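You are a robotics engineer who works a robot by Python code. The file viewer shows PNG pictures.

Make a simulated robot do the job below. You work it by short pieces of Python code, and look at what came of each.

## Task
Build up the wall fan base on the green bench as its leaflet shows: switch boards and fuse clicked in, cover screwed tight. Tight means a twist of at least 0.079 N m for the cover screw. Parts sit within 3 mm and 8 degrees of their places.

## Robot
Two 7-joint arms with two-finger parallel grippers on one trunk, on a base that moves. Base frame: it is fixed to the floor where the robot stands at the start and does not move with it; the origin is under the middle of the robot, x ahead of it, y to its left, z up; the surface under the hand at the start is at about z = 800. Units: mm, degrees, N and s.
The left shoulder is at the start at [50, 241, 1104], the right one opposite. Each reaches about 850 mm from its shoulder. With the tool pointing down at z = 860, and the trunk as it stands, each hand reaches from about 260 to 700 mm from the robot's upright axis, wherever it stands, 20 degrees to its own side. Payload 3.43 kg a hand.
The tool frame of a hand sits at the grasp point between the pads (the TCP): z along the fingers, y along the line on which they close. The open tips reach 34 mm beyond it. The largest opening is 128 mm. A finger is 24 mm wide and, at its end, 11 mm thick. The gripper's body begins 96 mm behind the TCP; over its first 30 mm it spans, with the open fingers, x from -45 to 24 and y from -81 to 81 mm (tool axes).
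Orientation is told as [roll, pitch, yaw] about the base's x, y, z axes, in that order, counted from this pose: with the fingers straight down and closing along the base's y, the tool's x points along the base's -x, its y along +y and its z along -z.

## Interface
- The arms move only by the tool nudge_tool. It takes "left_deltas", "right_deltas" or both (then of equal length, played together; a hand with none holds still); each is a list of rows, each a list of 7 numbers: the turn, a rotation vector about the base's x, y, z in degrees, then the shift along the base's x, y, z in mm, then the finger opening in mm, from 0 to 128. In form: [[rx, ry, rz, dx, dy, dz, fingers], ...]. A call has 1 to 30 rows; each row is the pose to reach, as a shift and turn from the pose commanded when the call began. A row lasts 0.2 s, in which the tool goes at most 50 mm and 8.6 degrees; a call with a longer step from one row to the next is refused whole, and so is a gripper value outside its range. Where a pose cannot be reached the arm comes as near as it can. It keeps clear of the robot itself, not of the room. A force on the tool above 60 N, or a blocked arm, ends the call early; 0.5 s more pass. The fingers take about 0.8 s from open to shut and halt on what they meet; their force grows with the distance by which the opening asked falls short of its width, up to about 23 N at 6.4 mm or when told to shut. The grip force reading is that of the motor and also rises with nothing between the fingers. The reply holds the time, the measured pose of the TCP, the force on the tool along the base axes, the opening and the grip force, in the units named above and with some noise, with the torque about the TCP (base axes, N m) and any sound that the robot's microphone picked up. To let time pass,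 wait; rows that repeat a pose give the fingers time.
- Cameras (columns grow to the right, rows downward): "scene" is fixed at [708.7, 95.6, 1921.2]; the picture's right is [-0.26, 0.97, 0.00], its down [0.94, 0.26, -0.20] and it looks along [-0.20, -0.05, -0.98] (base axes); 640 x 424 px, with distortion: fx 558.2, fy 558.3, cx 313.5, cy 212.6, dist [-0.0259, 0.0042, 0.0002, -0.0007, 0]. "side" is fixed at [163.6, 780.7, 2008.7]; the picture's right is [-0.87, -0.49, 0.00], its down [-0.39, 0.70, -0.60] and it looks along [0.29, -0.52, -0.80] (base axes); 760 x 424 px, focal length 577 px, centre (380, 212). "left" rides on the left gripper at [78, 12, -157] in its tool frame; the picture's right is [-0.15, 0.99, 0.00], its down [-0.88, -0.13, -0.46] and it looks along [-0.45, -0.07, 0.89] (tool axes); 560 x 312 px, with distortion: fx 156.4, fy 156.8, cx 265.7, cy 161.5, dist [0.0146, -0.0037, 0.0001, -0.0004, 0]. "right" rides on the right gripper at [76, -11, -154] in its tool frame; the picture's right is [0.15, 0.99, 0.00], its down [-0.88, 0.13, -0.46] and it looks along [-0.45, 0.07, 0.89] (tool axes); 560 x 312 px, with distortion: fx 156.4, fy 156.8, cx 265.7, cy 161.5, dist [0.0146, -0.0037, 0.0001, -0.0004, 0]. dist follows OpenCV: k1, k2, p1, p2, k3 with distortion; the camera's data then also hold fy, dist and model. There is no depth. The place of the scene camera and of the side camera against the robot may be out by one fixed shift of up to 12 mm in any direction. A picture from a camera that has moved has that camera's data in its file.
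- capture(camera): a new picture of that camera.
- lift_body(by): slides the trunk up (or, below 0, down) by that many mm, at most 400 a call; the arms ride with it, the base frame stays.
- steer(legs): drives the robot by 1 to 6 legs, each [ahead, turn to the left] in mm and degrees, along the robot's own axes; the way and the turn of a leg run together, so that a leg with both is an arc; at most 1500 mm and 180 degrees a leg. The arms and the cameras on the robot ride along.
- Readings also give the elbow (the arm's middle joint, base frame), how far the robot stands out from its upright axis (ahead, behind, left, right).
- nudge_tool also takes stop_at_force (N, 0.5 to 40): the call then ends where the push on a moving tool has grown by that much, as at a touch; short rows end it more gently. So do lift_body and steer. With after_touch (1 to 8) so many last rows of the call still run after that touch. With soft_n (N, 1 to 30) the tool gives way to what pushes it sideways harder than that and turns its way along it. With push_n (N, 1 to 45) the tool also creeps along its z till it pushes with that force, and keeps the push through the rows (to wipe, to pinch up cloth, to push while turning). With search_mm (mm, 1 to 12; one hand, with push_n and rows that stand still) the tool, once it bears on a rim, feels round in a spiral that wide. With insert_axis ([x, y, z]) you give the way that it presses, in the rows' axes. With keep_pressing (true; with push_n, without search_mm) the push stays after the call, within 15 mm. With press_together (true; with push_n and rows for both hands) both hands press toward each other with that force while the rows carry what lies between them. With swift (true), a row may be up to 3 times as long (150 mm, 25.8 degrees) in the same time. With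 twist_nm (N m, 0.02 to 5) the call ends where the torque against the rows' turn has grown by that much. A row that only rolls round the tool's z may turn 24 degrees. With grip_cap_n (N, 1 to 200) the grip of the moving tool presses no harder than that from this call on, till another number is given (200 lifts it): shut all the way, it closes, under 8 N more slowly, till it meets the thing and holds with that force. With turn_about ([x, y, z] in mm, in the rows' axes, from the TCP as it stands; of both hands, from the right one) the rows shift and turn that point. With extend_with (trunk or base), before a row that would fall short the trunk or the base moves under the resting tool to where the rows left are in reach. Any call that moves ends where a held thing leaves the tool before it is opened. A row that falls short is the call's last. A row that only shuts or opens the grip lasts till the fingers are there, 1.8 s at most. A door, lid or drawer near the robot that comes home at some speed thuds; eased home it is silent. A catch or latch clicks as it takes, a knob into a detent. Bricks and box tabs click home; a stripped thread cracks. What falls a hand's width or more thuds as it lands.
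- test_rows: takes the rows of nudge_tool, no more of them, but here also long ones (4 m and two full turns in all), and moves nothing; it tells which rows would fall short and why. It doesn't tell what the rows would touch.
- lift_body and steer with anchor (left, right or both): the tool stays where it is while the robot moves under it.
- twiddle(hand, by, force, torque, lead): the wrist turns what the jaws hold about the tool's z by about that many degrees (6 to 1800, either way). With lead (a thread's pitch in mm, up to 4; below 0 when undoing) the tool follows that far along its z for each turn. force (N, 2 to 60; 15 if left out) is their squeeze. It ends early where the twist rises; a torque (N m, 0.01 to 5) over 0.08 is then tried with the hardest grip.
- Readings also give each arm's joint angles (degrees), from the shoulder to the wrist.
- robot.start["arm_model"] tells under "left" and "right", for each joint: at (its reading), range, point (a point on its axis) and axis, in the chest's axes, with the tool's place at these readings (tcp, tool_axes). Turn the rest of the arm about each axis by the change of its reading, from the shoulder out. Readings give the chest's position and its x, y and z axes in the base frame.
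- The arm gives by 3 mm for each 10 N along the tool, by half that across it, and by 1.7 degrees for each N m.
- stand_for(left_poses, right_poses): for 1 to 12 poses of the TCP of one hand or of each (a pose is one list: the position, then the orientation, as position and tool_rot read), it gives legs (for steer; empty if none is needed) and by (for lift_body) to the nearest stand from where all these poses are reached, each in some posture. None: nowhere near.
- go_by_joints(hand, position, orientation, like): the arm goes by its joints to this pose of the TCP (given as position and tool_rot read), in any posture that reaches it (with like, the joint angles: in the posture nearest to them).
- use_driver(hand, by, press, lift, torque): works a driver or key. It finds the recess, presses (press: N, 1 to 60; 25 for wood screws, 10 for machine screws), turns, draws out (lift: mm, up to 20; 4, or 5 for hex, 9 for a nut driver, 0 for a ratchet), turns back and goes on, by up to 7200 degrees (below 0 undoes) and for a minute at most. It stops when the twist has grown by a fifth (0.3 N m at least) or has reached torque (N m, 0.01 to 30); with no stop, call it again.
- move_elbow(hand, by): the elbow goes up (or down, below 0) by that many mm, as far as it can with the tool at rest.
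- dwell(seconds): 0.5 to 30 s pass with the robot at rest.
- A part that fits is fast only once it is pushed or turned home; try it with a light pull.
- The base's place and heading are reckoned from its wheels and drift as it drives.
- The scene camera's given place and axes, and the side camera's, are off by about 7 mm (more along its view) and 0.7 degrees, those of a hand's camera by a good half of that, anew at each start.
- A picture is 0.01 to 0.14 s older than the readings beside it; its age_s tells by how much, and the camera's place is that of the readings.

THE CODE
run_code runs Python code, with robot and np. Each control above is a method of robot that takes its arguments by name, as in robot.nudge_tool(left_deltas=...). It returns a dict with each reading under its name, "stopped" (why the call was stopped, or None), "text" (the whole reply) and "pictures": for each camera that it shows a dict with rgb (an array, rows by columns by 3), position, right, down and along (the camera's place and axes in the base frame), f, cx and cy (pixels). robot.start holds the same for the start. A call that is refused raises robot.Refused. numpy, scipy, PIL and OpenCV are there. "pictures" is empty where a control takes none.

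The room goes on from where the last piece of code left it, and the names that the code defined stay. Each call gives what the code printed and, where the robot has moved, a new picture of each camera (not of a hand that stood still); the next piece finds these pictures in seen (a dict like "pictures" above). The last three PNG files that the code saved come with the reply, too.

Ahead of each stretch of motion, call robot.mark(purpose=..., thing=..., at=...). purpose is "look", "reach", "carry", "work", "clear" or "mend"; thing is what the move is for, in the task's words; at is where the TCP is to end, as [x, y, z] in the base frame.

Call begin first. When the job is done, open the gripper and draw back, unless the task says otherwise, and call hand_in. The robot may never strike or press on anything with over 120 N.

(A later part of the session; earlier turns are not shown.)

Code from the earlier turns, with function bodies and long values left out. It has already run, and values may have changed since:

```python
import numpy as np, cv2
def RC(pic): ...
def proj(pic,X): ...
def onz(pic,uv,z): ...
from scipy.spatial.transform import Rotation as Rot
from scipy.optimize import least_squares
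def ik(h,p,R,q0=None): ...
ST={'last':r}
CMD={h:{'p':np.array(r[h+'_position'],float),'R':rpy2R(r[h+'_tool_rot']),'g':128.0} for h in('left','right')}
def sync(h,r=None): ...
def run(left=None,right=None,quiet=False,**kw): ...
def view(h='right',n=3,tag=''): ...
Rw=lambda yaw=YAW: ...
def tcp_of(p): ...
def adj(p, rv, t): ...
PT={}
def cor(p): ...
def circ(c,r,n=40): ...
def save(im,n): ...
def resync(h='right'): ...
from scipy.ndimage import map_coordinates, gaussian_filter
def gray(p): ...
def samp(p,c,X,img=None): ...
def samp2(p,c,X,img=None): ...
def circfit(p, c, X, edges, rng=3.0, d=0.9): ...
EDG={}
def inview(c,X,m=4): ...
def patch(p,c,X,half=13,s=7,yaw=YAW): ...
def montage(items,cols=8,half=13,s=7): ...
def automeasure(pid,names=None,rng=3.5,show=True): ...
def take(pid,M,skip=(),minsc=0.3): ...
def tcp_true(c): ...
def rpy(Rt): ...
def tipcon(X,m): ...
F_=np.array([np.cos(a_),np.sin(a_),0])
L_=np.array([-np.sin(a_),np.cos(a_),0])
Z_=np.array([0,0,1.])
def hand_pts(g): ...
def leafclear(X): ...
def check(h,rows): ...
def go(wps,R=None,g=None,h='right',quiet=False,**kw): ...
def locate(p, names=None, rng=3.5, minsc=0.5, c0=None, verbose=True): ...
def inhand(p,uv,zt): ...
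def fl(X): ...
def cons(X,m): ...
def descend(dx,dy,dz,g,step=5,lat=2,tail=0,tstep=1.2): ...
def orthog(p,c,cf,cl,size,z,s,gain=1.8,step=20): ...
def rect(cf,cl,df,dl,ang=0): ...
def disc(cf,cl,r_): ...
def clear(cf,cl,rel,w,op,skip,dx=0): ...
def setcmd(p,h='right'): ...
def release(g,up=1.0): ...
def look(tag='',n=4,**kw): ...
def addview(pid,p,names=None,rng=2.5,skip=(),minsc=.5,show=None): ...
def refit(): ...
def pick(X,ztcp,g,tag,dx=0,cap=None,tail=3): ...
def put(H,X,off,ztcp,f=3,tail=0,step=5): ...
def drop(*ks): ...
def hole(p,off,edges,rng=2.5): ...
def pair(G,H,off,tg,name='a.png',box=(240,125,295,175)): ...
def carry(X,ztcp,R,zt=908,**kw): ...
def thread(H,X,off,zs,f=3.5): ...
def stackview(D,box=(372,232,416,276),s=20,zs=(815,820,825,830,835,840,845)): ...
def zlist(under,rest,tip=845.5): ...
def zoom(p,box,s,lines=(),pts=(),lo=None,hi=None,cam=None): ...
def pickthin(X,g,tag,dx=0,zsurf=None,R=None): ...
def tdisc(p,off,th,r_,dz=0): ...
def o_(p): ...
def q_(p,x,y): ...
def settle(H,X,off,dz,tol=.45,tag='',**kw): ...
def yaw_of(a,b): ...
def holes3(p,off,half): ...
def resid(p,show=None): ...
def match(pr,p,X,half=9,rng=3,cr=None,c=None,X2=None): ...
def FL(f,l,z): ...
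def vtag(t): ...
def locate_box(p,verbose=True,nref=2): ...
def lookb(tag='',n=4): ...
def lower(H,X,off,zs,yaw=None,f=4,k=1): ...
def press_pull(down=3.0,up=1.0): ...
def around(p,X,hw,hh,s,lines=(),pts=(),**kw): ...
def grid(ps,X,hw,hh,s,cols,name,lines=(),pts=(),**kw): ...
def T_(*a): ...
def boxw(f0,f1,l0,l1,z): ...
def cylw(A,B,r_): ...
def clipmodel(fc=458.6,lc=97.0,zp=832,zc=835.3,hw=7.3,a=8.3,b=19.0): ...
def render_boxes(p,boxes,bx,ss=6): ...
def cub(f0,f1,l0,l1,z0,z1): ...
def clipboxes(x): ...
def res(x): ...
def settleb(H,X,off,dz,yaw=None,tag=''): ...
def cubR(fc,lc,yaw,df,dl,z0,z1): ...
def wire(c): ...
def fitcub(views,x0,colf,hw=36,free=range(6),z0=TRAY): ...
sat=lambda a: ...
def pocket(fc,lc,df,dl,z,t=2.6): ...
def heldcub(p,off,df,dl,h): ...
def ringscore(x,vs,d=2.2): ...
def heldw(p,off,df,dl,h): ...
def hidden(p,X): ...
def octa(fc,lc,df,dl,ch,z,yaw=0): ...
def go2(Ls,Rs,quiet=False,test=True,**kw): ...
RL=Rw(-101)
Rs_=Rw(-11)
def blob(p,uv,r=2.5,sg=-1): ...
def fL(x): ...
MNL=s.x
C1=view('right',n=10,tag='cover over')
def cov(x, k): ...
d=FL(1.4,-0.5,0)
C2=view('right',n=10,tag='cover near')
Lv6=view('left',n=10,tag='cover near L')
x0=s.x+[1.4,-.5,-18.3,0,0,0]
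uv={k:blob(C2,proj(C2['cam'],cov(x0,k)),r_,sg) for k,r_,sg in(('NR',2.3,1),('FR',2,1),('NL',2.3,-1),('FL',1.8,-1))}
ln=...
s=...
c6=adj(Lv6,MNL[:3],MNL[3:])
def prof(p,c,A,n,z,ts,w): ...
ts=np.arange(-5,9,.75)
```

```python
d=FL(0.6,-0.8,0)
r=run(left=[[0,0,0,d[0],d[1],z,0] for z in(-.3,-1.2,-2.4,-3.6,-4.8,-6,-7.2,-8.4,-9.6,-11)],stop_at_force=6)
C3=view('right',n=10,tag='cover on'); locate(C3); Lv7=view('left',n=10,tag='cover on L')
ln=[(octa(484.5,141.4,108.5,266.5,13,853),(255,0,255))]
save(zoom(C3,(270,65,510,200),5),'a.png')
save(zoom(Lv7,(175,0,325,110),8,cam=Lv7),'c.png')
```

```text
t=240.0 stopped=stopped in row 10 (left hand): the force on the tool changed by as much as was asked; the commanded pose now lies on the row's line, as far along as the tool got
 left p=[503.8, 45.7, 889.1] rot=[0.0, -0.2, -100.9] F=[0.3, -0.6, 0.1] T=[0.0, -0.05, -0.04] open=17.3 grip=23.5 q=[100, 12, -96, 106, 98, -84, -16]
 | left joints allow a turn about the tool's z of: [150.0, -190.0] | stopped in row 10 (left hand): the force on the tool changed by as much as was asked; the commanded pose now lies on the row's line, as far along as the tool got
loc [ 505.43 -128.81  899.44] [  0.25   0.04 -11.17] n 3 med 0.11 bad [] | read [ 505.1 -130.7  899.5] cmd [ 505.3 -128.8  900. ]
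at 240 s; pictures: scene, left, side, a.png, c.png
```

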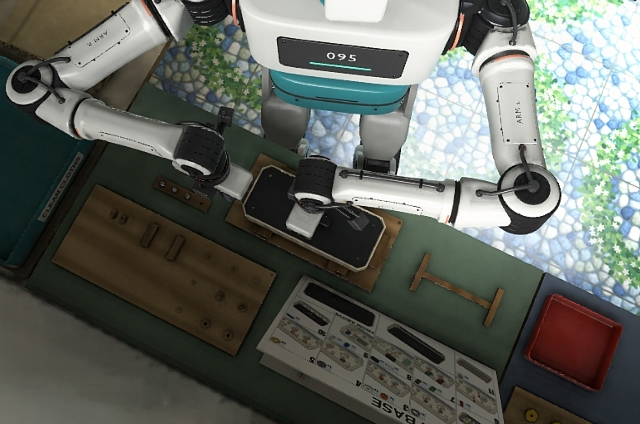

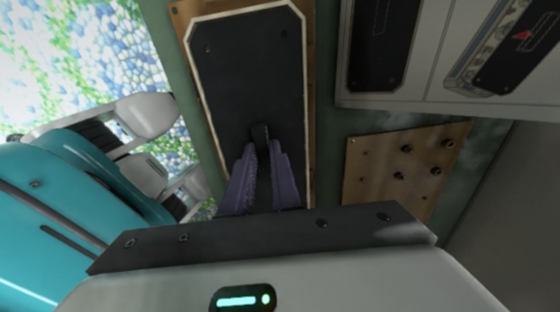

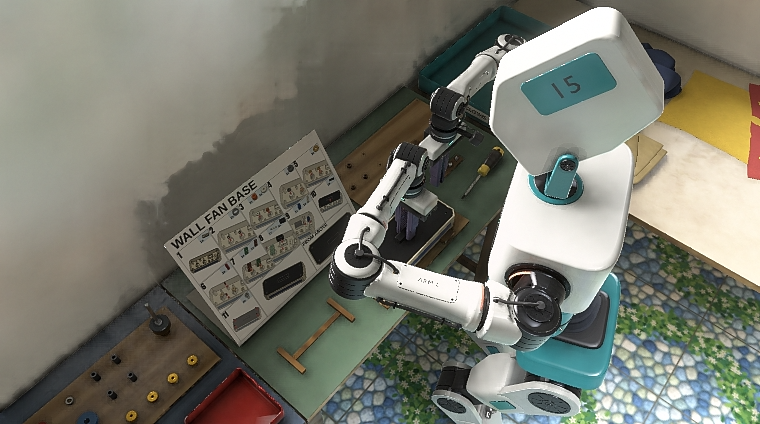

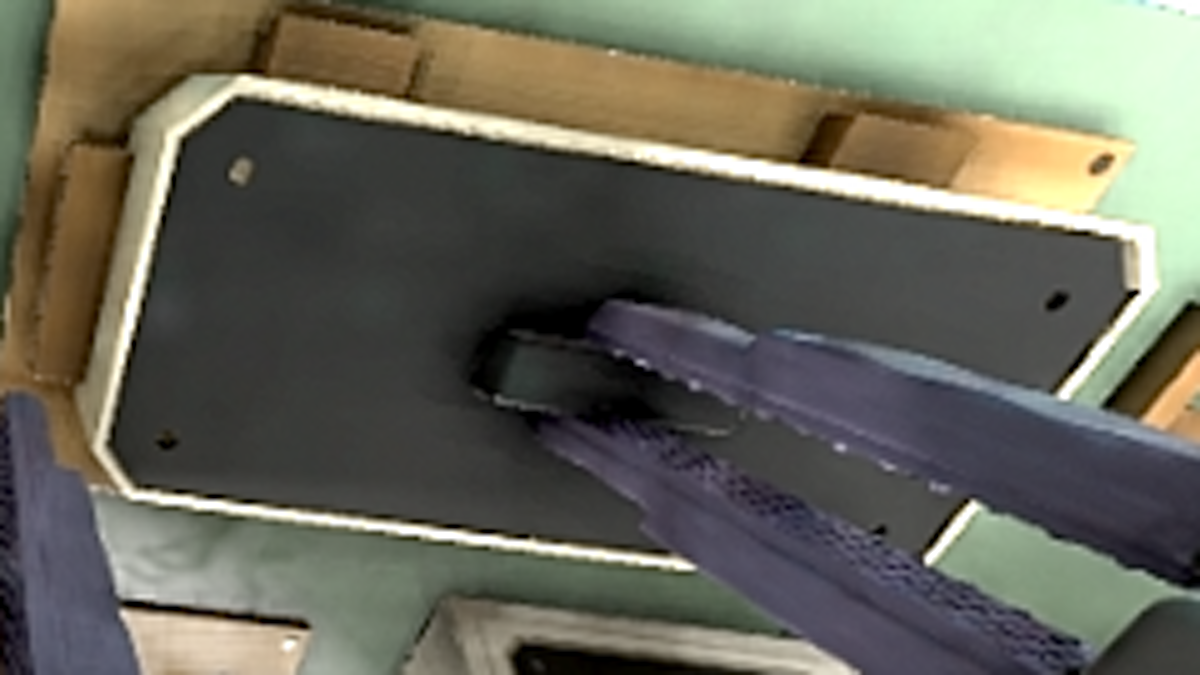

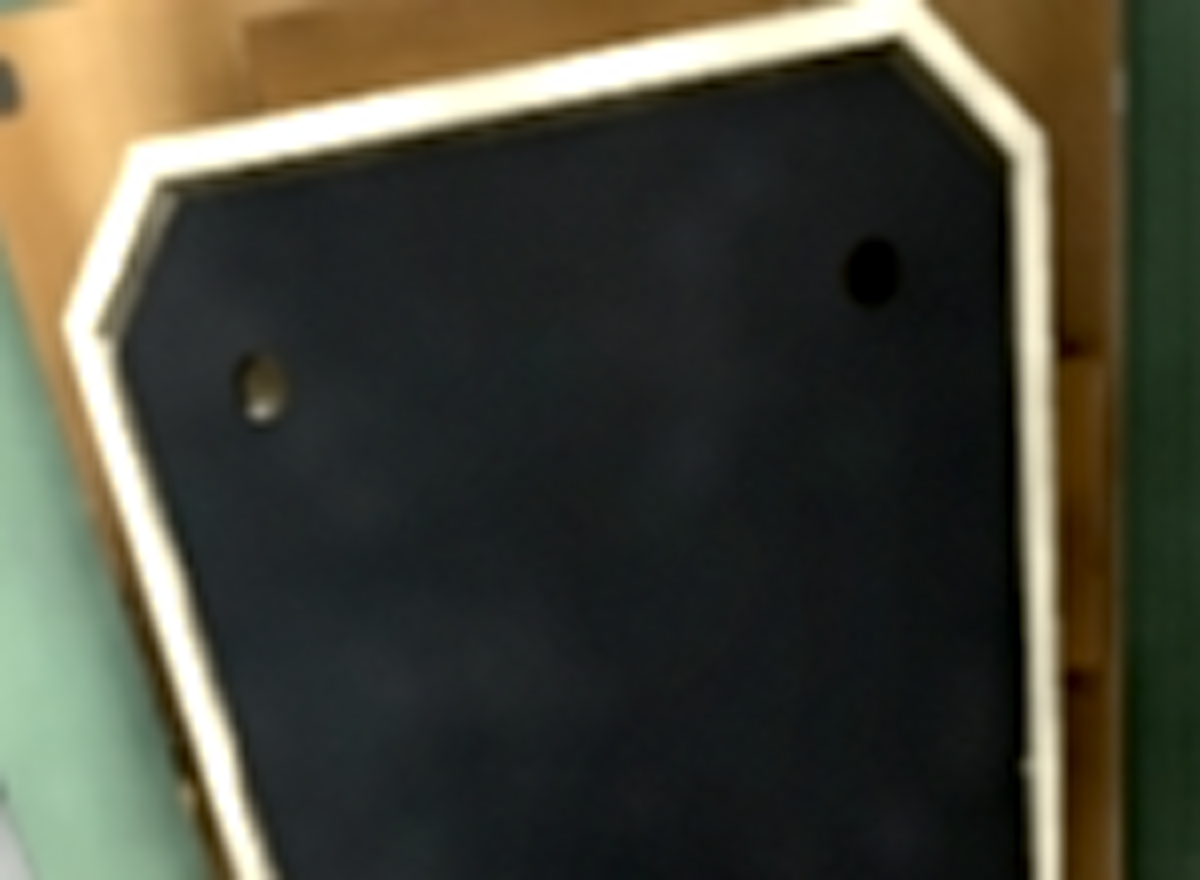

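```python
def edgefit(p,c,segs,z,rng=3):
    # segs: (point, outward normal, half width, sign) -> offset of the strongest edge
    out=[]
    for A,n,w,sg in segs:
        ts=np.arange(-rng,rng+.01,.1); v=prof(p,c,A,n,z,ts,w); g=sg*np.gradient(gaussian_filter(v,3)); out.append(round(ts[np.argmax(g)],1))
    return out
fc,lc=484.5,141.4
for nm,p,c,l0,sgl in(('L',Lv7,adj(Lv7,MNL[:3],MNL[3:]),235,1),('R',C3,C3['cam'],45,-1)):
    inner=edgefit(p,c,[(FL(fc-54.25,l0,0),-F_,14,1),(FL(fc+54.25,l0,0),F_,14,1),(FL(fc,lc+sgl*133.25,0),sgl*L_,25,1)],853,4)
    outer=edgefit(p,c,[(FL(fc-57.5,l0,0),-F_,14,-1),(FL(fc+57.5,l0,0),F_,14,-1),(FL(fc,lc+sgl*136.75,0),sgl*L_,25,-1)],853,4)
    print(nm,'inner',inner,'outer',outer)
c7=adj(Lv7,MNL[:3],MNL[3:])
for k,u in(('NL',(175+261/8-.5,387/8-.5)),('FL',(175+874/8-.5,271/8-.5))): print(k,fl(onz(c7,np.array(u),852)).round(2))
for k,u,sg in(('NR',(270+241/5-.5,65+171/5-.5),1),('FR',(270+168/5-.5,65+440/5-.5),-1),('NL',(270+1057/5-.5,65+301/5-.5),-1)): print(k,fl(onz(C3['cam'],blob(C3,u,2.3,sg),852)).round(2))
save(np.hstack([zoom(Lv7,(195,35,220,60),16,cam=Lv7,lo=0,hi=80),zoom(Lv7,(272,21,297,46),16,cam=Lv7,lo=0,hi=50),zoom(C3,(305,86,330,111),16,lo=0,hi=100)]),'a.png')
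```

```text
L inner [np.float64(-0.6), np.float64(0.1), np.float64(0.5)] outer [np.float64(0.3), np.float64(0.3), np.float64(0.2)]
R inner [np.float64(-0.5), np.float64(0.1), np.float64(-0.4)] outer [np.float64(0.5), np.float64(0.2), np.float64(-0.9)]
NL [447.55 255.09 852.  ]
FL [522.16 255.8  852.  ]
NR [447.46  26.14 852.  ]
FR [522.59  27.07 852.  ]
NL [447.35 255.63 852.  ]
at 240 s; pictures: a.png
```

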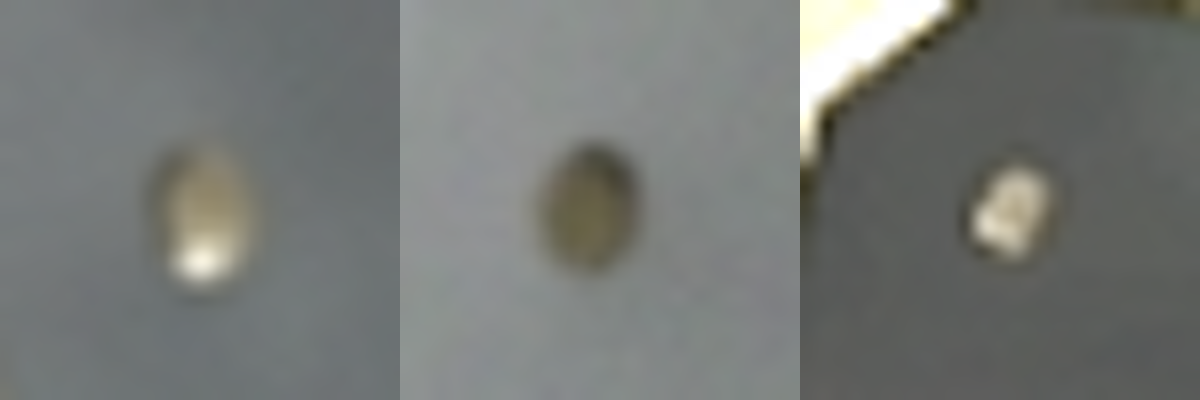

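```python
d=FL(-0.25,0.8,0)
r=run(left=[[0,0,0,d[0],d[1],0,0]]*2)
def covcheck():
    C=view('right',n=10,tag='cover on'); locate(C); Lw=view('left',n=10,tag='cover on L'); cw=adj(Lw,MNL[:3],MNL[3:])
    for nm,p,c,l0,sgl in(('L',Lw,cw,235,1),('R',C,C['cam'],45,-1)):
        inner=edgefit(p,c,[(FL(fc-54.25,l0,0),-F_,14,1),(FL(fc+54.25,l0,0),F_,14,1),(FL(fc,lc+sgl*133.25,0),sgl*L_,25,1)],853,4)
        outer=edgefit(p,c,[(FL(fc-57.5,l0,0),-F_,14,-1),(FL(fc+57.5,l0,0),F_,14,-1),(FL(fc,lc+sgl*136.75,0),sgl*L_,25,-1)],853,4)
        print(nm,'inner',np.array(inner),'outer',np.array(outer))
    for k,u in(('NL',(175+261/8-.5,387/8-.5)),('FL',(175+874/8-.5,271/8-.5))): print(k,fl(onz(cw,np.array(u),852)).round(2))
    for k,u,sg in(('NR',(270+241/5-.5,65+171/5-.5),1),('FR',(270+168/5-.5,65+440/5-.5),-1),('NL',(270+1057/5-.5,65+301/5-.5),-1)): print(k,fl(onz(C['cam'],blob(C,u,2.3,sg),852)).round(2))
    save(np.hstack([zoom(Lw,(195,35,220,60),16,cam=Lw,lo=0,hi=80),zoom(Lw,(272,21,297,46),16,cam=Lw,lo=0,hi=50),zoom(C,(305,86,330,111),16,lo=0,hi=100)]),'a.png')
    save(zoom(Lw,(175,0,325,110),8,cam=Lw),'c.png')
    return C,Lw
C3,Lv7=covcheck()
```

```text
t=240.5 stopped=None
 left p=[503.3, 46.1, 887.9] rot=[0.0, -0.2, -100.9] F=[-0.1, 0.3, 0.4] T=[-0.04, -0.03, -0.03] open=17.3 grip=22.8 q=[100, 12, -96, 106, 98, -84, -16]
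 | left joints allow a turn about the tool's z of: [150.0, -190.0]
loc [ 505.8  -129.01  898.55] [  0.28   0.02 -11.18] n 3 med 0.13 bad [] | read [ 505.3 -130.7  899.5] cmd [ 505.3 -128.8  900. ]
L inner [ 0.  -0.1  0.3] outer [0.7 0.1 0. ]
R inner [-0.6 -0.1 -0.1] outer [ 0.1  0.1 -0.6]
NL [446.81 255.64 852.  ]
FL [521.56 256.36 852.  ]
NR [446.14  26.51 852.  ]
FR [521.95  27.62 852.  ]
NL [447.25 254.93 852.  ]
at 241 s; pictures: scene, side, a.png, c.png
```

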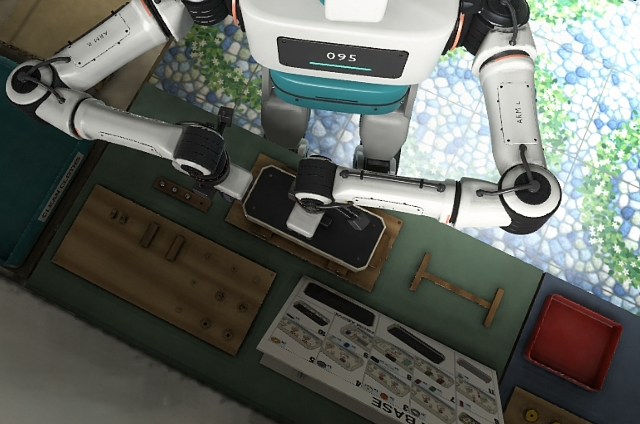

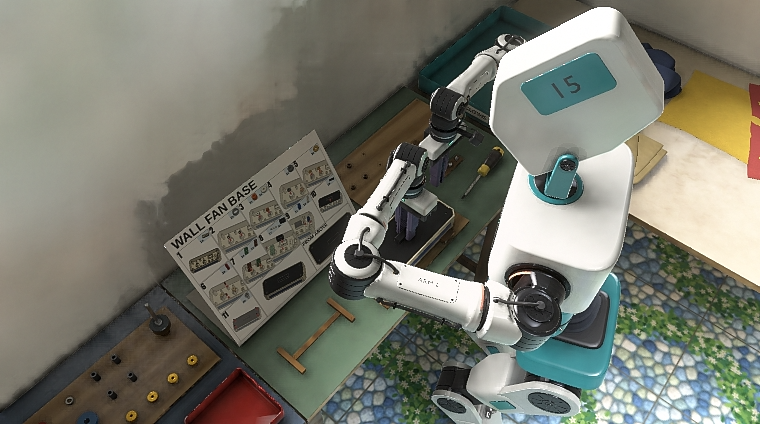

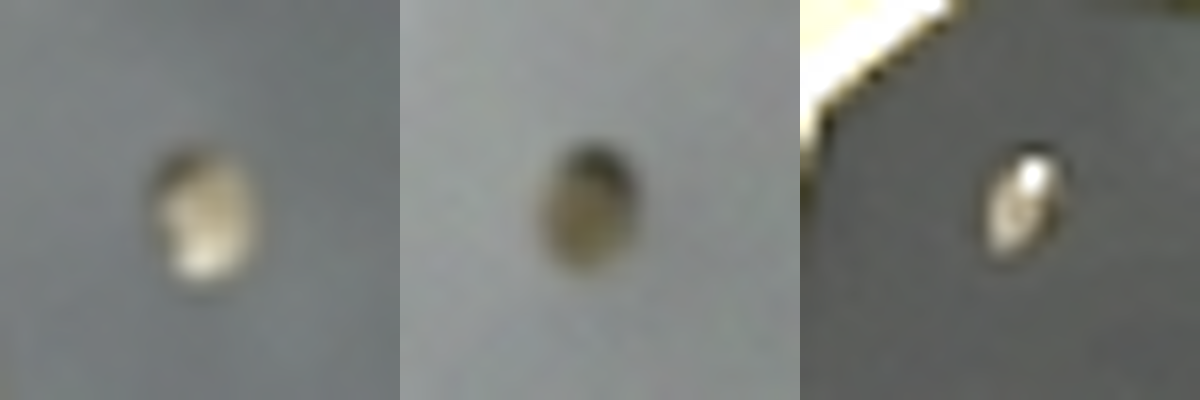

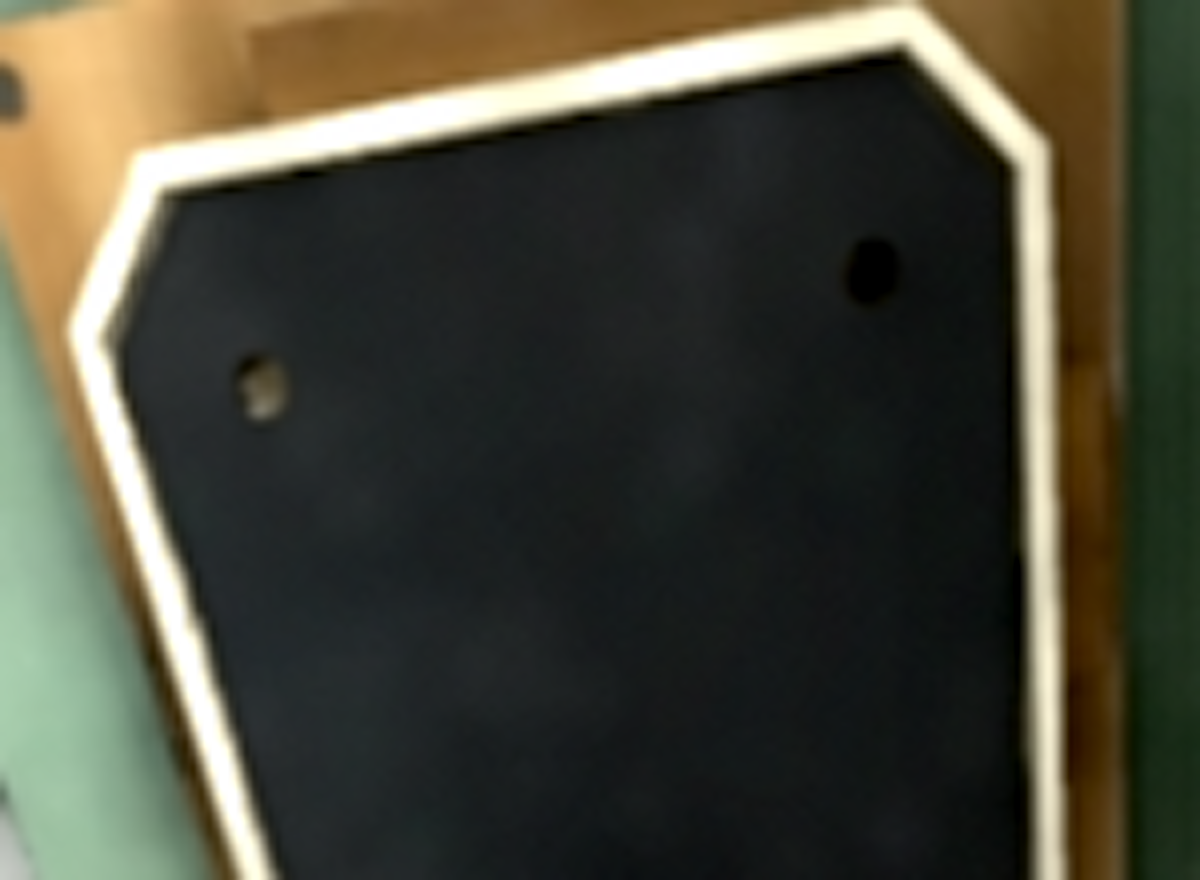

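```python
dv=[vtag('s1 around'),C3,vtag('term free'),vtag('cap in')]
A=[orthog(p,p['cam'],465,-180,(260,70),812,5,gain=1.8) for p in dv]
save(np.vstack(A),'a.png')
def Rlean(th,yaw=-101): return Rot.from_rotvec(-th*F_,degrees=True).as_matrix()@Rw(yaw)
print(fl(Rlean(30)[:,2]),fl(Rlean(30)[:,0]))
r=ST['last']; CH=np.array(r['chest position']); CA=np.array(r['chest axes'])
def ikb(h,X,R,q0=None,dz=0): 
    return ik(h,CA@(np.array(X)-CH-[0,0,dz]),CA@R,q0)
ql=np.array(r['left_joint angles'])
for th in(0,15,25,35,45):
    X=FL(465,-195,812)-Rlean(th)[:,2]*25
    q,e=ikb('left',X,Rlean(th),ql); print(th,q.round(0),round(e,1))
    print(robot.stand_for(left_poses=[[*X,*rpy(Rlean(th))]]))
```

```text
[-0.        -0.5       -0.8660254] [ 0.         0.8660254 -0.5      ]
0 [ 79. -23. -90.  84.  78. -81.  -3.] 108.8
{'stopped': None, 'text': 'legs: [[0.0, 45.0], [-106.1, 0.0], [0.0, -75.0]]\nby: 0.0', 'legs': [[0.0, 45.0], [-106.1, 0.0], [0.0, -75.0]], 'by': 0.0, 'pictures': {}}
15 [ 76. -23. -90.  82.  78. -72.  -4.] 56.5
{'stopped': None, 'text': 'legs: [[0.0, -90.0], [75.0, 0.0], [0.0, 75.0]]\nby: 0.0', 'legs': [[0.0, -90.0], [75.0, 0.0], [0.0, 75.0]], 'by': 0.0, 'pictures': {}}
25 [ 74. -23. -90.  81.  77. -66.  -6.] 22.7
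{'stopped': None, 'text': 'legs: [[0.0, -90.0], [75.0, 0.0], [0.0, 90.0]]\nby: 100.0', 'legs': [[0.0, -90.0], [75.0, 0.0], [0.0, 90.0]], 'by': 100.0, 'pictures': {}}
35 [ 78. -21. -96.  81.  84. -52.  -7.] 0.0
{'stopped': None, 'text': 'legs: [[0.0, -90.0], [75.0, 0.0], [0.0, 90.0]]\nby: 0.0', 'legs': [[0.0, -90.0], [75.0, 0.0], [0.0, 90.0]], 'by': 0.0, 'pictures': {}}
45 [ 72. -14. -95.  87.  80. -44. -11.] 0.0
{'stopped': None, 'text': 'legs: [[0.0, -90.0], [75.0, 0.0], [0.0, 90.0]]\nby: 0.0', 'legs': [[0.0, -90.0], [75.0, 0.0], [0.0, 90.0]], 'by': 0.0, 'pictures': {}}
at 241 s; pictures: scene, side, a.png
```

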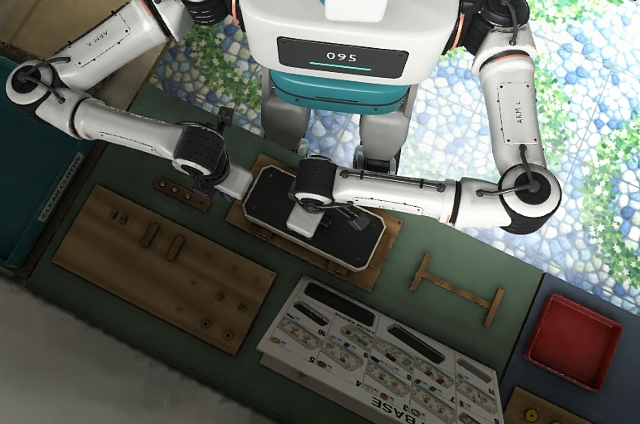

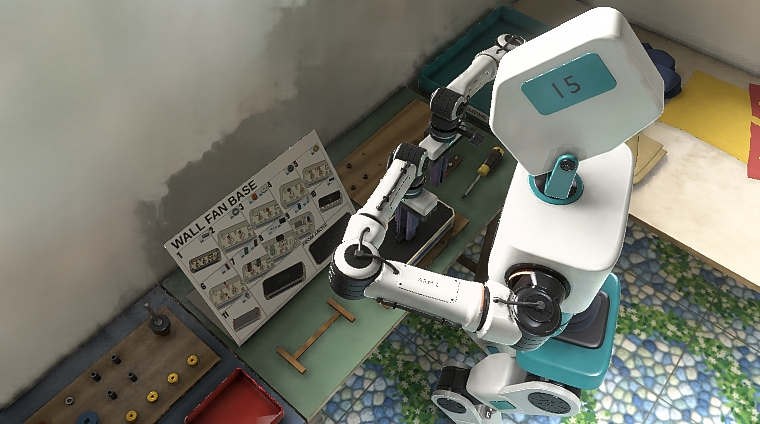

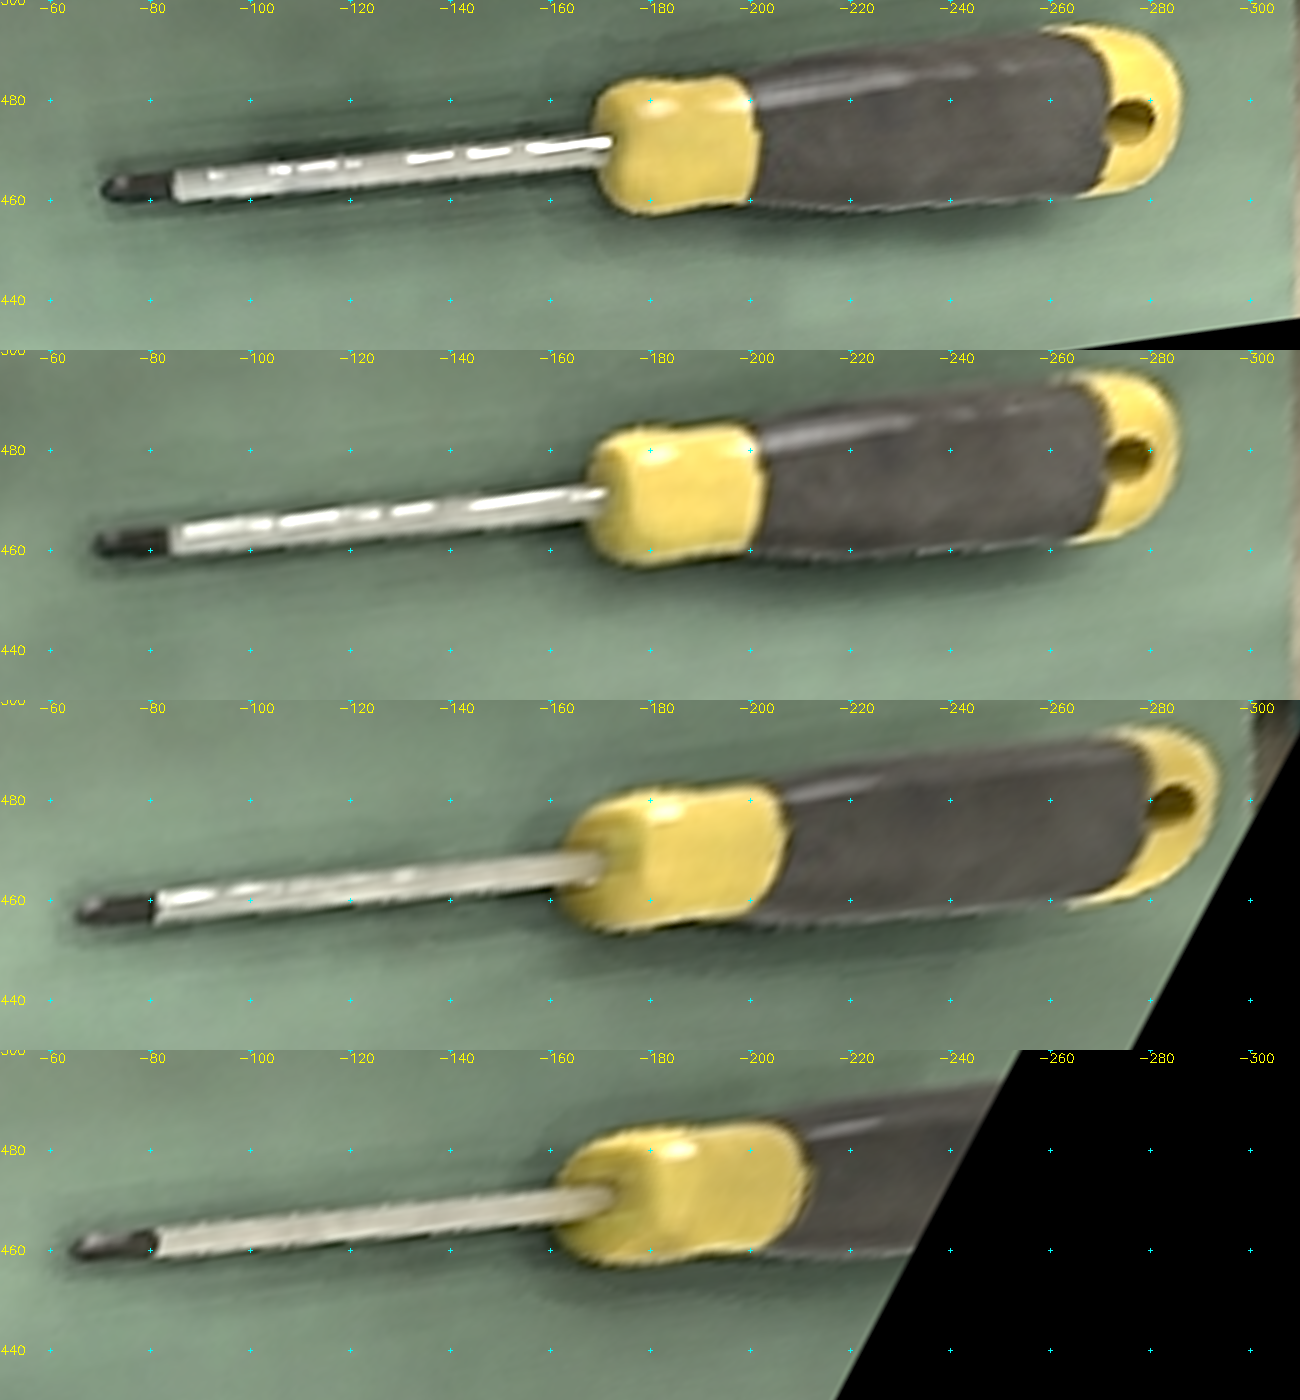

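```python
qr=np.array(r['right_joint angles'])
SC={'FR':FL(521.5,27.4,852),'NR':FL(447.5,27.4,852),'FL':FL(521.4,255.4,852),'NL':FL(447.4,255.4,852)}
for h,q0 in(('left',ql),('right',qr)):
    for k,X in SC.items():
        for z in(900,1040):
            Xt=X*[1,1,0]+[0,0,z]; q,e=ikb(h,Xt,Rw(-11),q0)
            sf=robot.stand_for(**{h+'_poses':[[*Xt,0,0,-11]]})
            print(h,k,z,q.round(0),round(e,1),sf['legs'],sf['by'])
for yaw in(-96.3,83.7):
  for th in(-30,-15,0,15,30):
    for l0 in(-190,):
        R=Rlean(th,yaw); X=FL(471,l0,812)-R[:,2]*25; q,e=ikb('right',X,R,qr+[0,0,0,0,0,0,90 if yaw<0 else -80])
        sf=robot.stand_for(right_poses=[[*X,*rpy(R)]]); print(yaw,th,l0,q.round(0),round(e,1),sf['legs'],sf['by'])
```

```text
left FR 900 [105. -11. -99.  83. 106. -80.  72.] 0.0 [[0.0, -90.0], [75.0, 0.0], [0.0, 90.0]] 0.0
left FR 1040 [121. -11. -92.  74. 122. -91.  65.] 0.0 [[0.0, -90.0], [75.0, 0.0], [0.0, 90.0]] 0.0
left NR 900 [110.  -8. -99. 100. 108. -76.  85.] 0.0 [] 0.0
left NR 1040 [129.  -6. -92.  91. 128. -84.  75.] 0.0 [] 0.0
left FL 900 [ 104.   27. -102.  103.  101.  -82.   55.] 0.0 [] 0.0
left FL 1040 [120.  25. -97.  94. 117. -94.  49.] 0.0 [] 0.0
left NL 900 [ 107.   34. -102.  120.  101.  -81.   65.] 0.0 [] 0.0
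left NL 1040 [125.  33. -97. 111. 122. -91.  57.] 0.0 [] 0.0
right FR 900 [ 84.  40. -77. 124. -89. 100. -77.] 0.0 [] 0.0
right FR 1040 [100.  36. -68. 114. -69. 112. -77.] 0.0 [] 0.0
right NR 900 [ 84.  35. -77. 135. -87. 100. -61.] 0.0 [] 0.0
right NR 1040 [105.  33. -67. 125. -61. 107. -62.] 0.0 [] 0.0
right FL 900 [ 88.  -2. -82.  79. -94.  98. -80.] 0.0 [[0.0, -63.4], [-167.7, 0.0], [0.0, 63.4]] 0.0
right FL 1040 [103.  -5. -74.  69. -83. 108. -83.] 0.0 [[0.0, -90.0], [-75.0, 0.0], [0.0, 90.0]] 0.0
right NL 900 [ 87.  -5. -82.  89. -93.  98. -67.] 0.0 [[0.0, 63.4], [167.7, 0.0], [0.0, -63.4]] 0.0
right NL 1040 [104.  -8. -73.  80. -79. 107. -70.] 0.0 [[0.0, 45.0], [106.1, 0.0], [0.0, -45.0]] 100.0
-96.3 -30 -190 [  89.  121. -106.  138.  -75.   62.  -67.] 0.0 [] 0.0
-96.3 -15 -190 [ 18. 122. -48. 144. -77.  40. -49.] 4.4 [] -100.0
-96.3 0 -190 [-10. 121. -13. 144. -86.  52. -24.] 18.3 [] 100.0
-96.3 15 -190 [  38.   69.  -46.  144. -104.  115.   -8.] 12.7 [] 100.0
-96.3 30 -190 [ 78.  58. -94. 141. -99. 115.  10.] 0.0 [] 0.0
83.7 -30 -190 [ 109.   81. -147.  144. -130.   47. -172.] 156.7 [] 0.0
83.7 -15 -190 [ 122.   67. -147.  144. -108.   61. -172.] 119.3 [] -100.0
83.7 0 -190 [ 126.   60. -147.  144.  -99.   69. -172.] 75.5 [] 100.0
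83.7 15 -190 [ 128.   52. -147.  144.  -93.   75. -172.] 29.6 [] 100.0
83.7 30 -190 [  78.   58.  -94.  141.  -99.  115. -170.] 0.0 [] 0.0
at 241 s; pictures: scene, side
```

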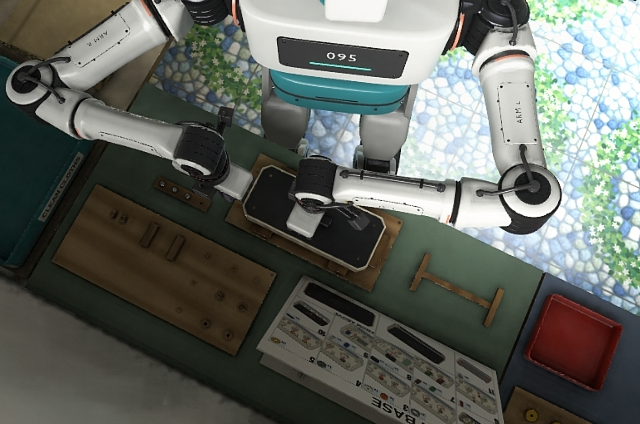

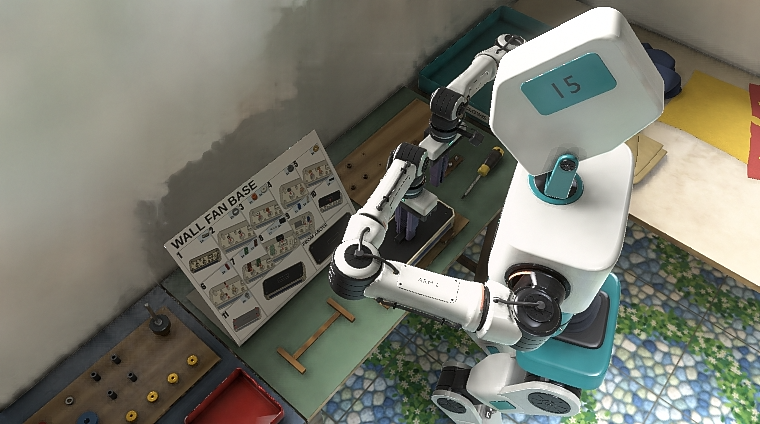

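```python
sync('left'); CMD['left']['R']=RL; CMD['right']['p']=C3['t'].copy()
PARKL=FL(470,450,985)
robot.mark(purpose='clear',thing='cover',at=PARKL.round(1).tolist())
run(left=[[0,0,0,0,0,.3,24],[0,0,0,0,0,.5,30]],quiet=True)
tl=CMD['left']['p']; t=CMD['right']['p']
offs=np.array([-0.5,0.5,29.8])
tgt=SC['FR']-Rs_@(offs*[1,1,0]); tgt[2]=906
robot.mark(purpose='carry',thing='cover screw',at=[round(tgt[0],1),round(tgt[1],1),896])
go2(dict(wps=[tl+[0,0,60],PARKL],R=RL,g=45,v=240),dict(wps=[t+[0,0,16],[tgt[0],tgt[1],915],tgt],R=Rs_,g=0,blend=8))
W1=look('screw1 over',n=10)
save(zoom(W1,(225,95,315,185),11),'a.png')
for k,X in SC.items():
    for z in(900,1040):
        Xt=X*[1,1,0]+[0,0,z]; c=CMD['right']
        print(k,z,robot.test_rows(right_deltas=[[0,0,0,*(Xt-c['p']),0]])['text'])
```

```text
rows 12 leaflet clearance (np.float64(97.6), np.float64(116.7))
t=244.5 stopped=None
 left p=[546.9, 353.6, 985.7] rot=[0.1, 0.0, -101.0] F=[-0.1, -0.7, 0.7] T=[0.01, 0.01, 0.02] open=45.1 grip=0.0 q=[106, 56, -89, 103, 102, -102, -61]
 right p=[517.0, -73.1, 904.9] rot=[0.3, 0.0, -11.1] F=[0.2, 0.4, -0.2] T=[-0.04, -0.02, -0.02] open=8.0 grip=23.7 q=[84, 40, -76, 124, -88, 101, -77]
 | left joints allow a turn about the tool's z of: [110.0, -230.0] | right joints allow a turn about the tool's z of: [250.0, -90.0]
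loc [516.74 -73.9  905.34] [  0.25   0.03 -11.2 ] n 3 med 0.07 bad [] | read [515.9 -74.7 905.3] cmd [516.6 -73.  906. ]
FR 900 every row is in reach
FR 1040 every row is in reach
NR 900 every row is in reach
NR 1040 every row is in reach
FL 900 every row is in reach
FL 1040 every row is in reach
NL 900 every row is in reach
NL 1040 every row is in reach
at 245 s; pictures: scene, right, left, side, a.png
```

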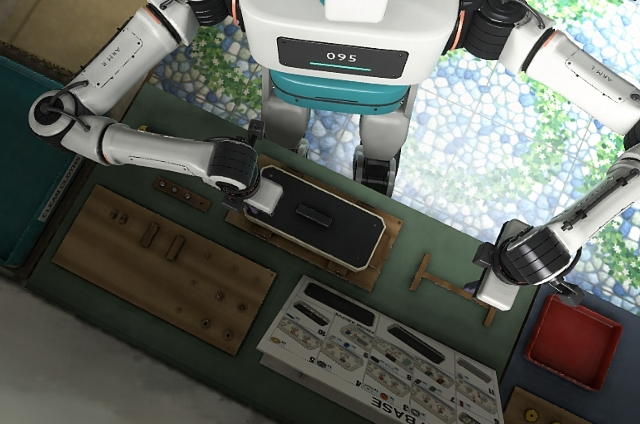

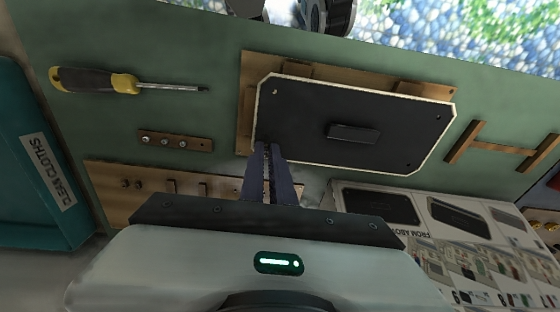

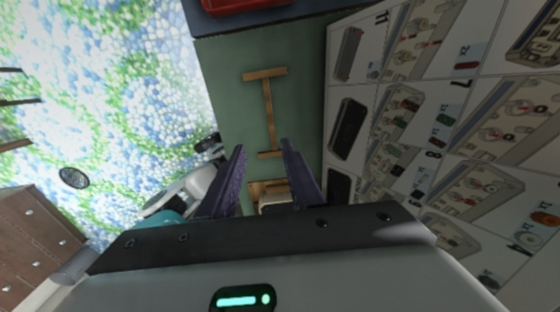

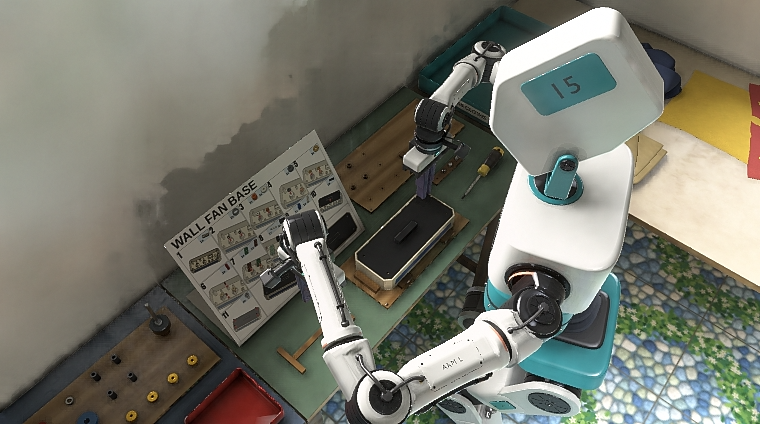

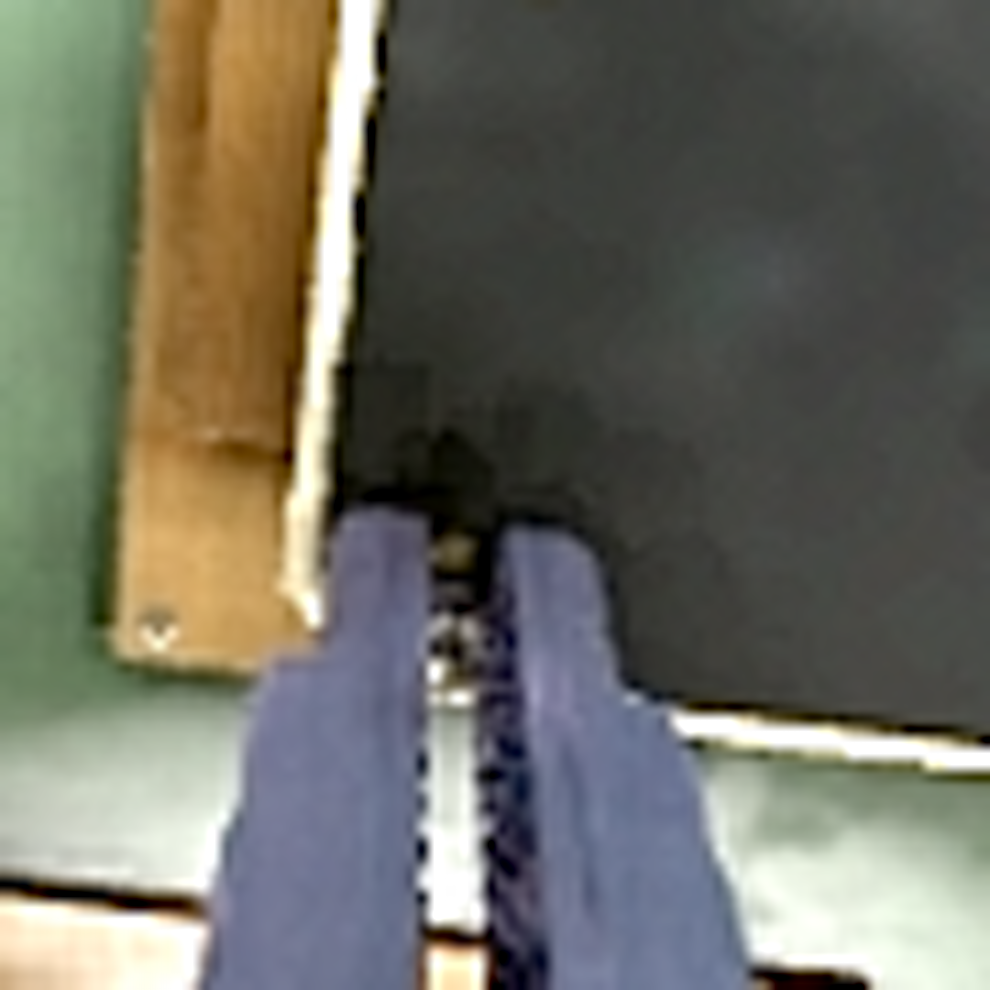

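```python
BOXC=np.array([484.5,141.4]); RIM=dict(fo=57.7,lo=136.9,fi=54.15,li=133.3)
def rimobs(p,c,rng=2.5,skip=None):
    obs=[]; cp=fl(c['position']); img=p['rgbf'].mean(2)
    for ax,sg in((0,-1),(0,1),(1,-1),(1,1)):
        n=sg*(F_ if ax==0 else L_); o_,i_=(RIM['fo'],RIM['fi']) if ax==0 else (RIM['lo'],RIM['li'])
        outside=sg*(cp[ax]-BOXC[ax])>(o_+i_)/2
        for u in (np.arange(-105,106,15) if ax==0 else np.arange(-30,31,12)):
            for kind,dd,pol in((('i',i_,1),) if outside else (('o',o_,-1),)):
                A=FL(BOXC[0],BOXC[1],853)+n*dd+(L_ if ax==0 else F_)*u
                if not inview(c,A,6) or (p['hand']=='right' and any(hidden(p,A+np.cross(Z_,n)*w) for w in(-8,0,8))) or (skip and skip(A)): continue
                ts=np.arange(-rng,rng+.01,.1); P=np.array([[A+n*t+np.cross(Z_,n)*w for w in np.linspace(-6,6,9)] for t in ts])
                v=samp2(p,c,P,img).mean(1); g=pol*np.gradient(gaussian_filter(v,2,mode='nearest')); j=np.argmax(g)
                if 0<j<len(ts)-1 and g[j]>1.0: obs.append((A,n,proj(c,A+n*ts[j]),(ax,sg,kind)))
    return obs
def locate_rim(p,verbose=True,skip=None):
    base=cor(p); c=base; ez=RC(base)@Z_
    for rng in(3.5,1.5):
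        obs=rimobs(p,c,rng,skip); U=np.array([o[2] for o in obs]); A=np.array([o[0] for o in obs]); N=np.array([o[1] for o in obs])
        def f(x):
            cc=adj(base,x[:3],x[3:]); e=((onz(cc,U,853)-A)*N).sum(1)/.3; yw=x[:3]@ez
            return np.r_[np.sign(e)*np.sqrt(4*np.log1p(e*e/2)),(x[:3]-yw*ez)/.05,yw/.4,(x[3:]-(x[3:]@ez)*ez)/2.5,x[3:]@ez/.6]
        s=least_squares(f,np.zeros(6),loss='soft_l1',f_scale=50); s=least_squares(f,s.x); c=adj(base,s.x[:3],s.x[3:])
    e=((onz(c,U,853)-A)*N).sum(1); p['cam']=c; p['t'],p['R']=tcp_true(c)
    if verbose: print('locR',fl(p['t']).round(2),rpy(p['R']).round(2),{k:(sum(o[3]==k for o in obs),round(float(np.median([x for o,x in zip(obs,e) if o[3]==k])),2)) for k in sorted(set(o[3] for o in obs))},'| read',fl(tcp_of(p)[0]).round(1))
    return p
print(fl(W1['t']).round(2)); locate_rim(W1)
# check the rim model against views located by the bosses
for tg in('cap in','cap over pocket 2','led over hF','fuse free','green over sp2'):
    q=dict(vtag(tg)); t0=fl(q['t']); locate_rim(q,verbose=False); print(tg,(fl(q['t'])-t0-[0.85,-0.3,0]).round(2))
def screww(p,o,L=14):
    return [circ(p['t']+p['R']@o,4.7),(circ(p['t']+p['R']@(o+[0,0,3.3+L]),2.5),(255,0,255))]
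ln=screww(W1,offs)+[(circ(X,3),(255,255,0)) for X in SC.values()]
grid([W1],SC['FR']+[0,0,10],16,16,20,1,'a.png',lines=ln,lo=0,hi=120)
T_=[around(W1,X,8,8,24,[(circ(X,3),(255,255,0))],(),lo=0,hi=100)[0] for X in SC.values()]; save(np.hstack(T_),'b.png')
```

```text
[521.35  26.06 905.34]
locR [520.74  25.92 907.1 ] [  0.34   0.04 -11.2 ] {(0, -1, 'o'): (15, 0.06), (0, 1, 'o'): (12, 0.06), (1, -1, 'o'): (6, -0.05), (1, 1, 'o'): (6, -0.03)} | read [520.7  25.1 905.3]
cap in [ 0.27 -0.45  0.63]
cap over pocket 2 [ 0.17 -0.44  0.55]
led over hF [-0.3   0.21  0.92]
fuse free [-0.22 -0.45  0.58]
green over sp2 [-0.02 -0.13  0.89]
[(249, 131)]
at 245 s; pictures: a.png, b.png
```

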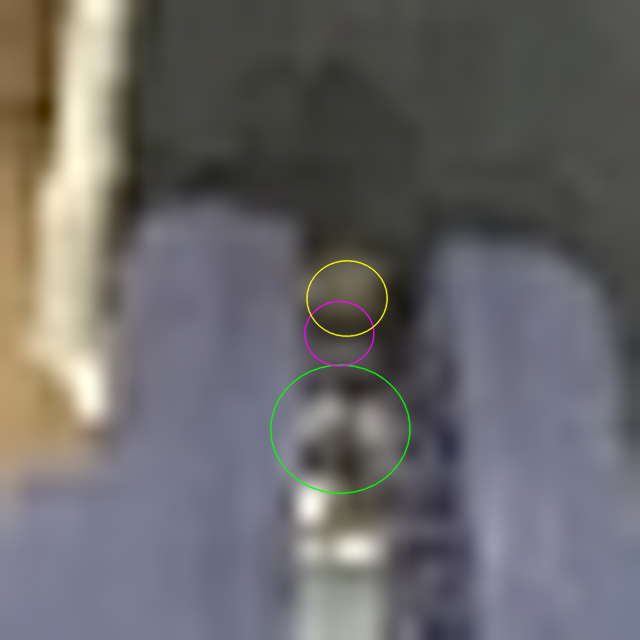

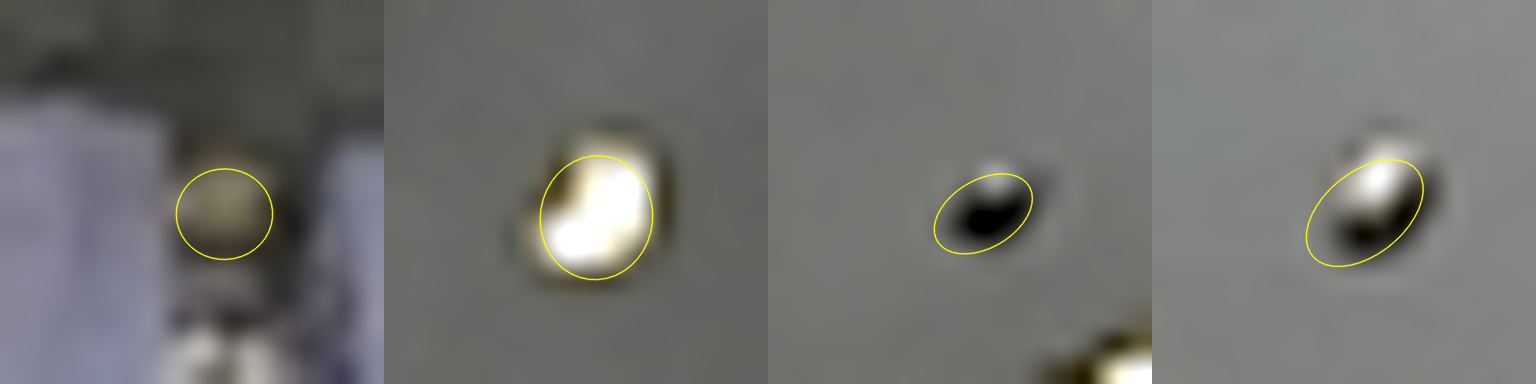

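```python
p=vtag('s1 around'); print(hole(p,p['R'].T@(PT['s1']-p['t']),EDG['s1']))
def inhand(p,name='a.png',o=None,lo=0,hi=120):
    t,R=tcp_true(p['cam']); xs=np.arange(14,-14,-.05); ys=np.arange(-8,8,.05)
    out=[]
    for z in(29.8,):
        P=t+(xs[:,None,None]*R[:,0]+ys[None,:,None]*R[:,1]+z*R[:,2])
        im=np.stack([samp2(p,p['cam'],P,p['rgbf'][...,k]) for k in range(3)],-1); im=np.ascontiguousarray(np.clip((im-lo)/(hi-lo)*255,0,255).astype(np.uint8))
        for x in range(-12,13,2):
            cv2.line(im,(0,int((14-x)*20)),(25,int((14-x)*20)),(255,255,0),1); cv2.putText(im,str(x),(27,int((14-x)*20)+4),0,.4,(255,255,0),1)
        if o is not None: cv2.circle(im,(int((o[1]+8)*20),int((14-o[0])*20)),94,(0,255,0),1)
        out.append(im)
    return np.hstack(out)
save(np.hstack([inhand(q,o=[-1,.5],hi=h) for q,h in((vtag('s1 around'),160),(vtag('s1 grip'),120),(C1,120),(C3,120),(W1,120))]),'a.png')
```

```text
hole in tool [-0.08  1.29 29.79] score 0.93
[-0.0776974   1.29033082 29.79256653]
at 245 s; pictures: a.png
```

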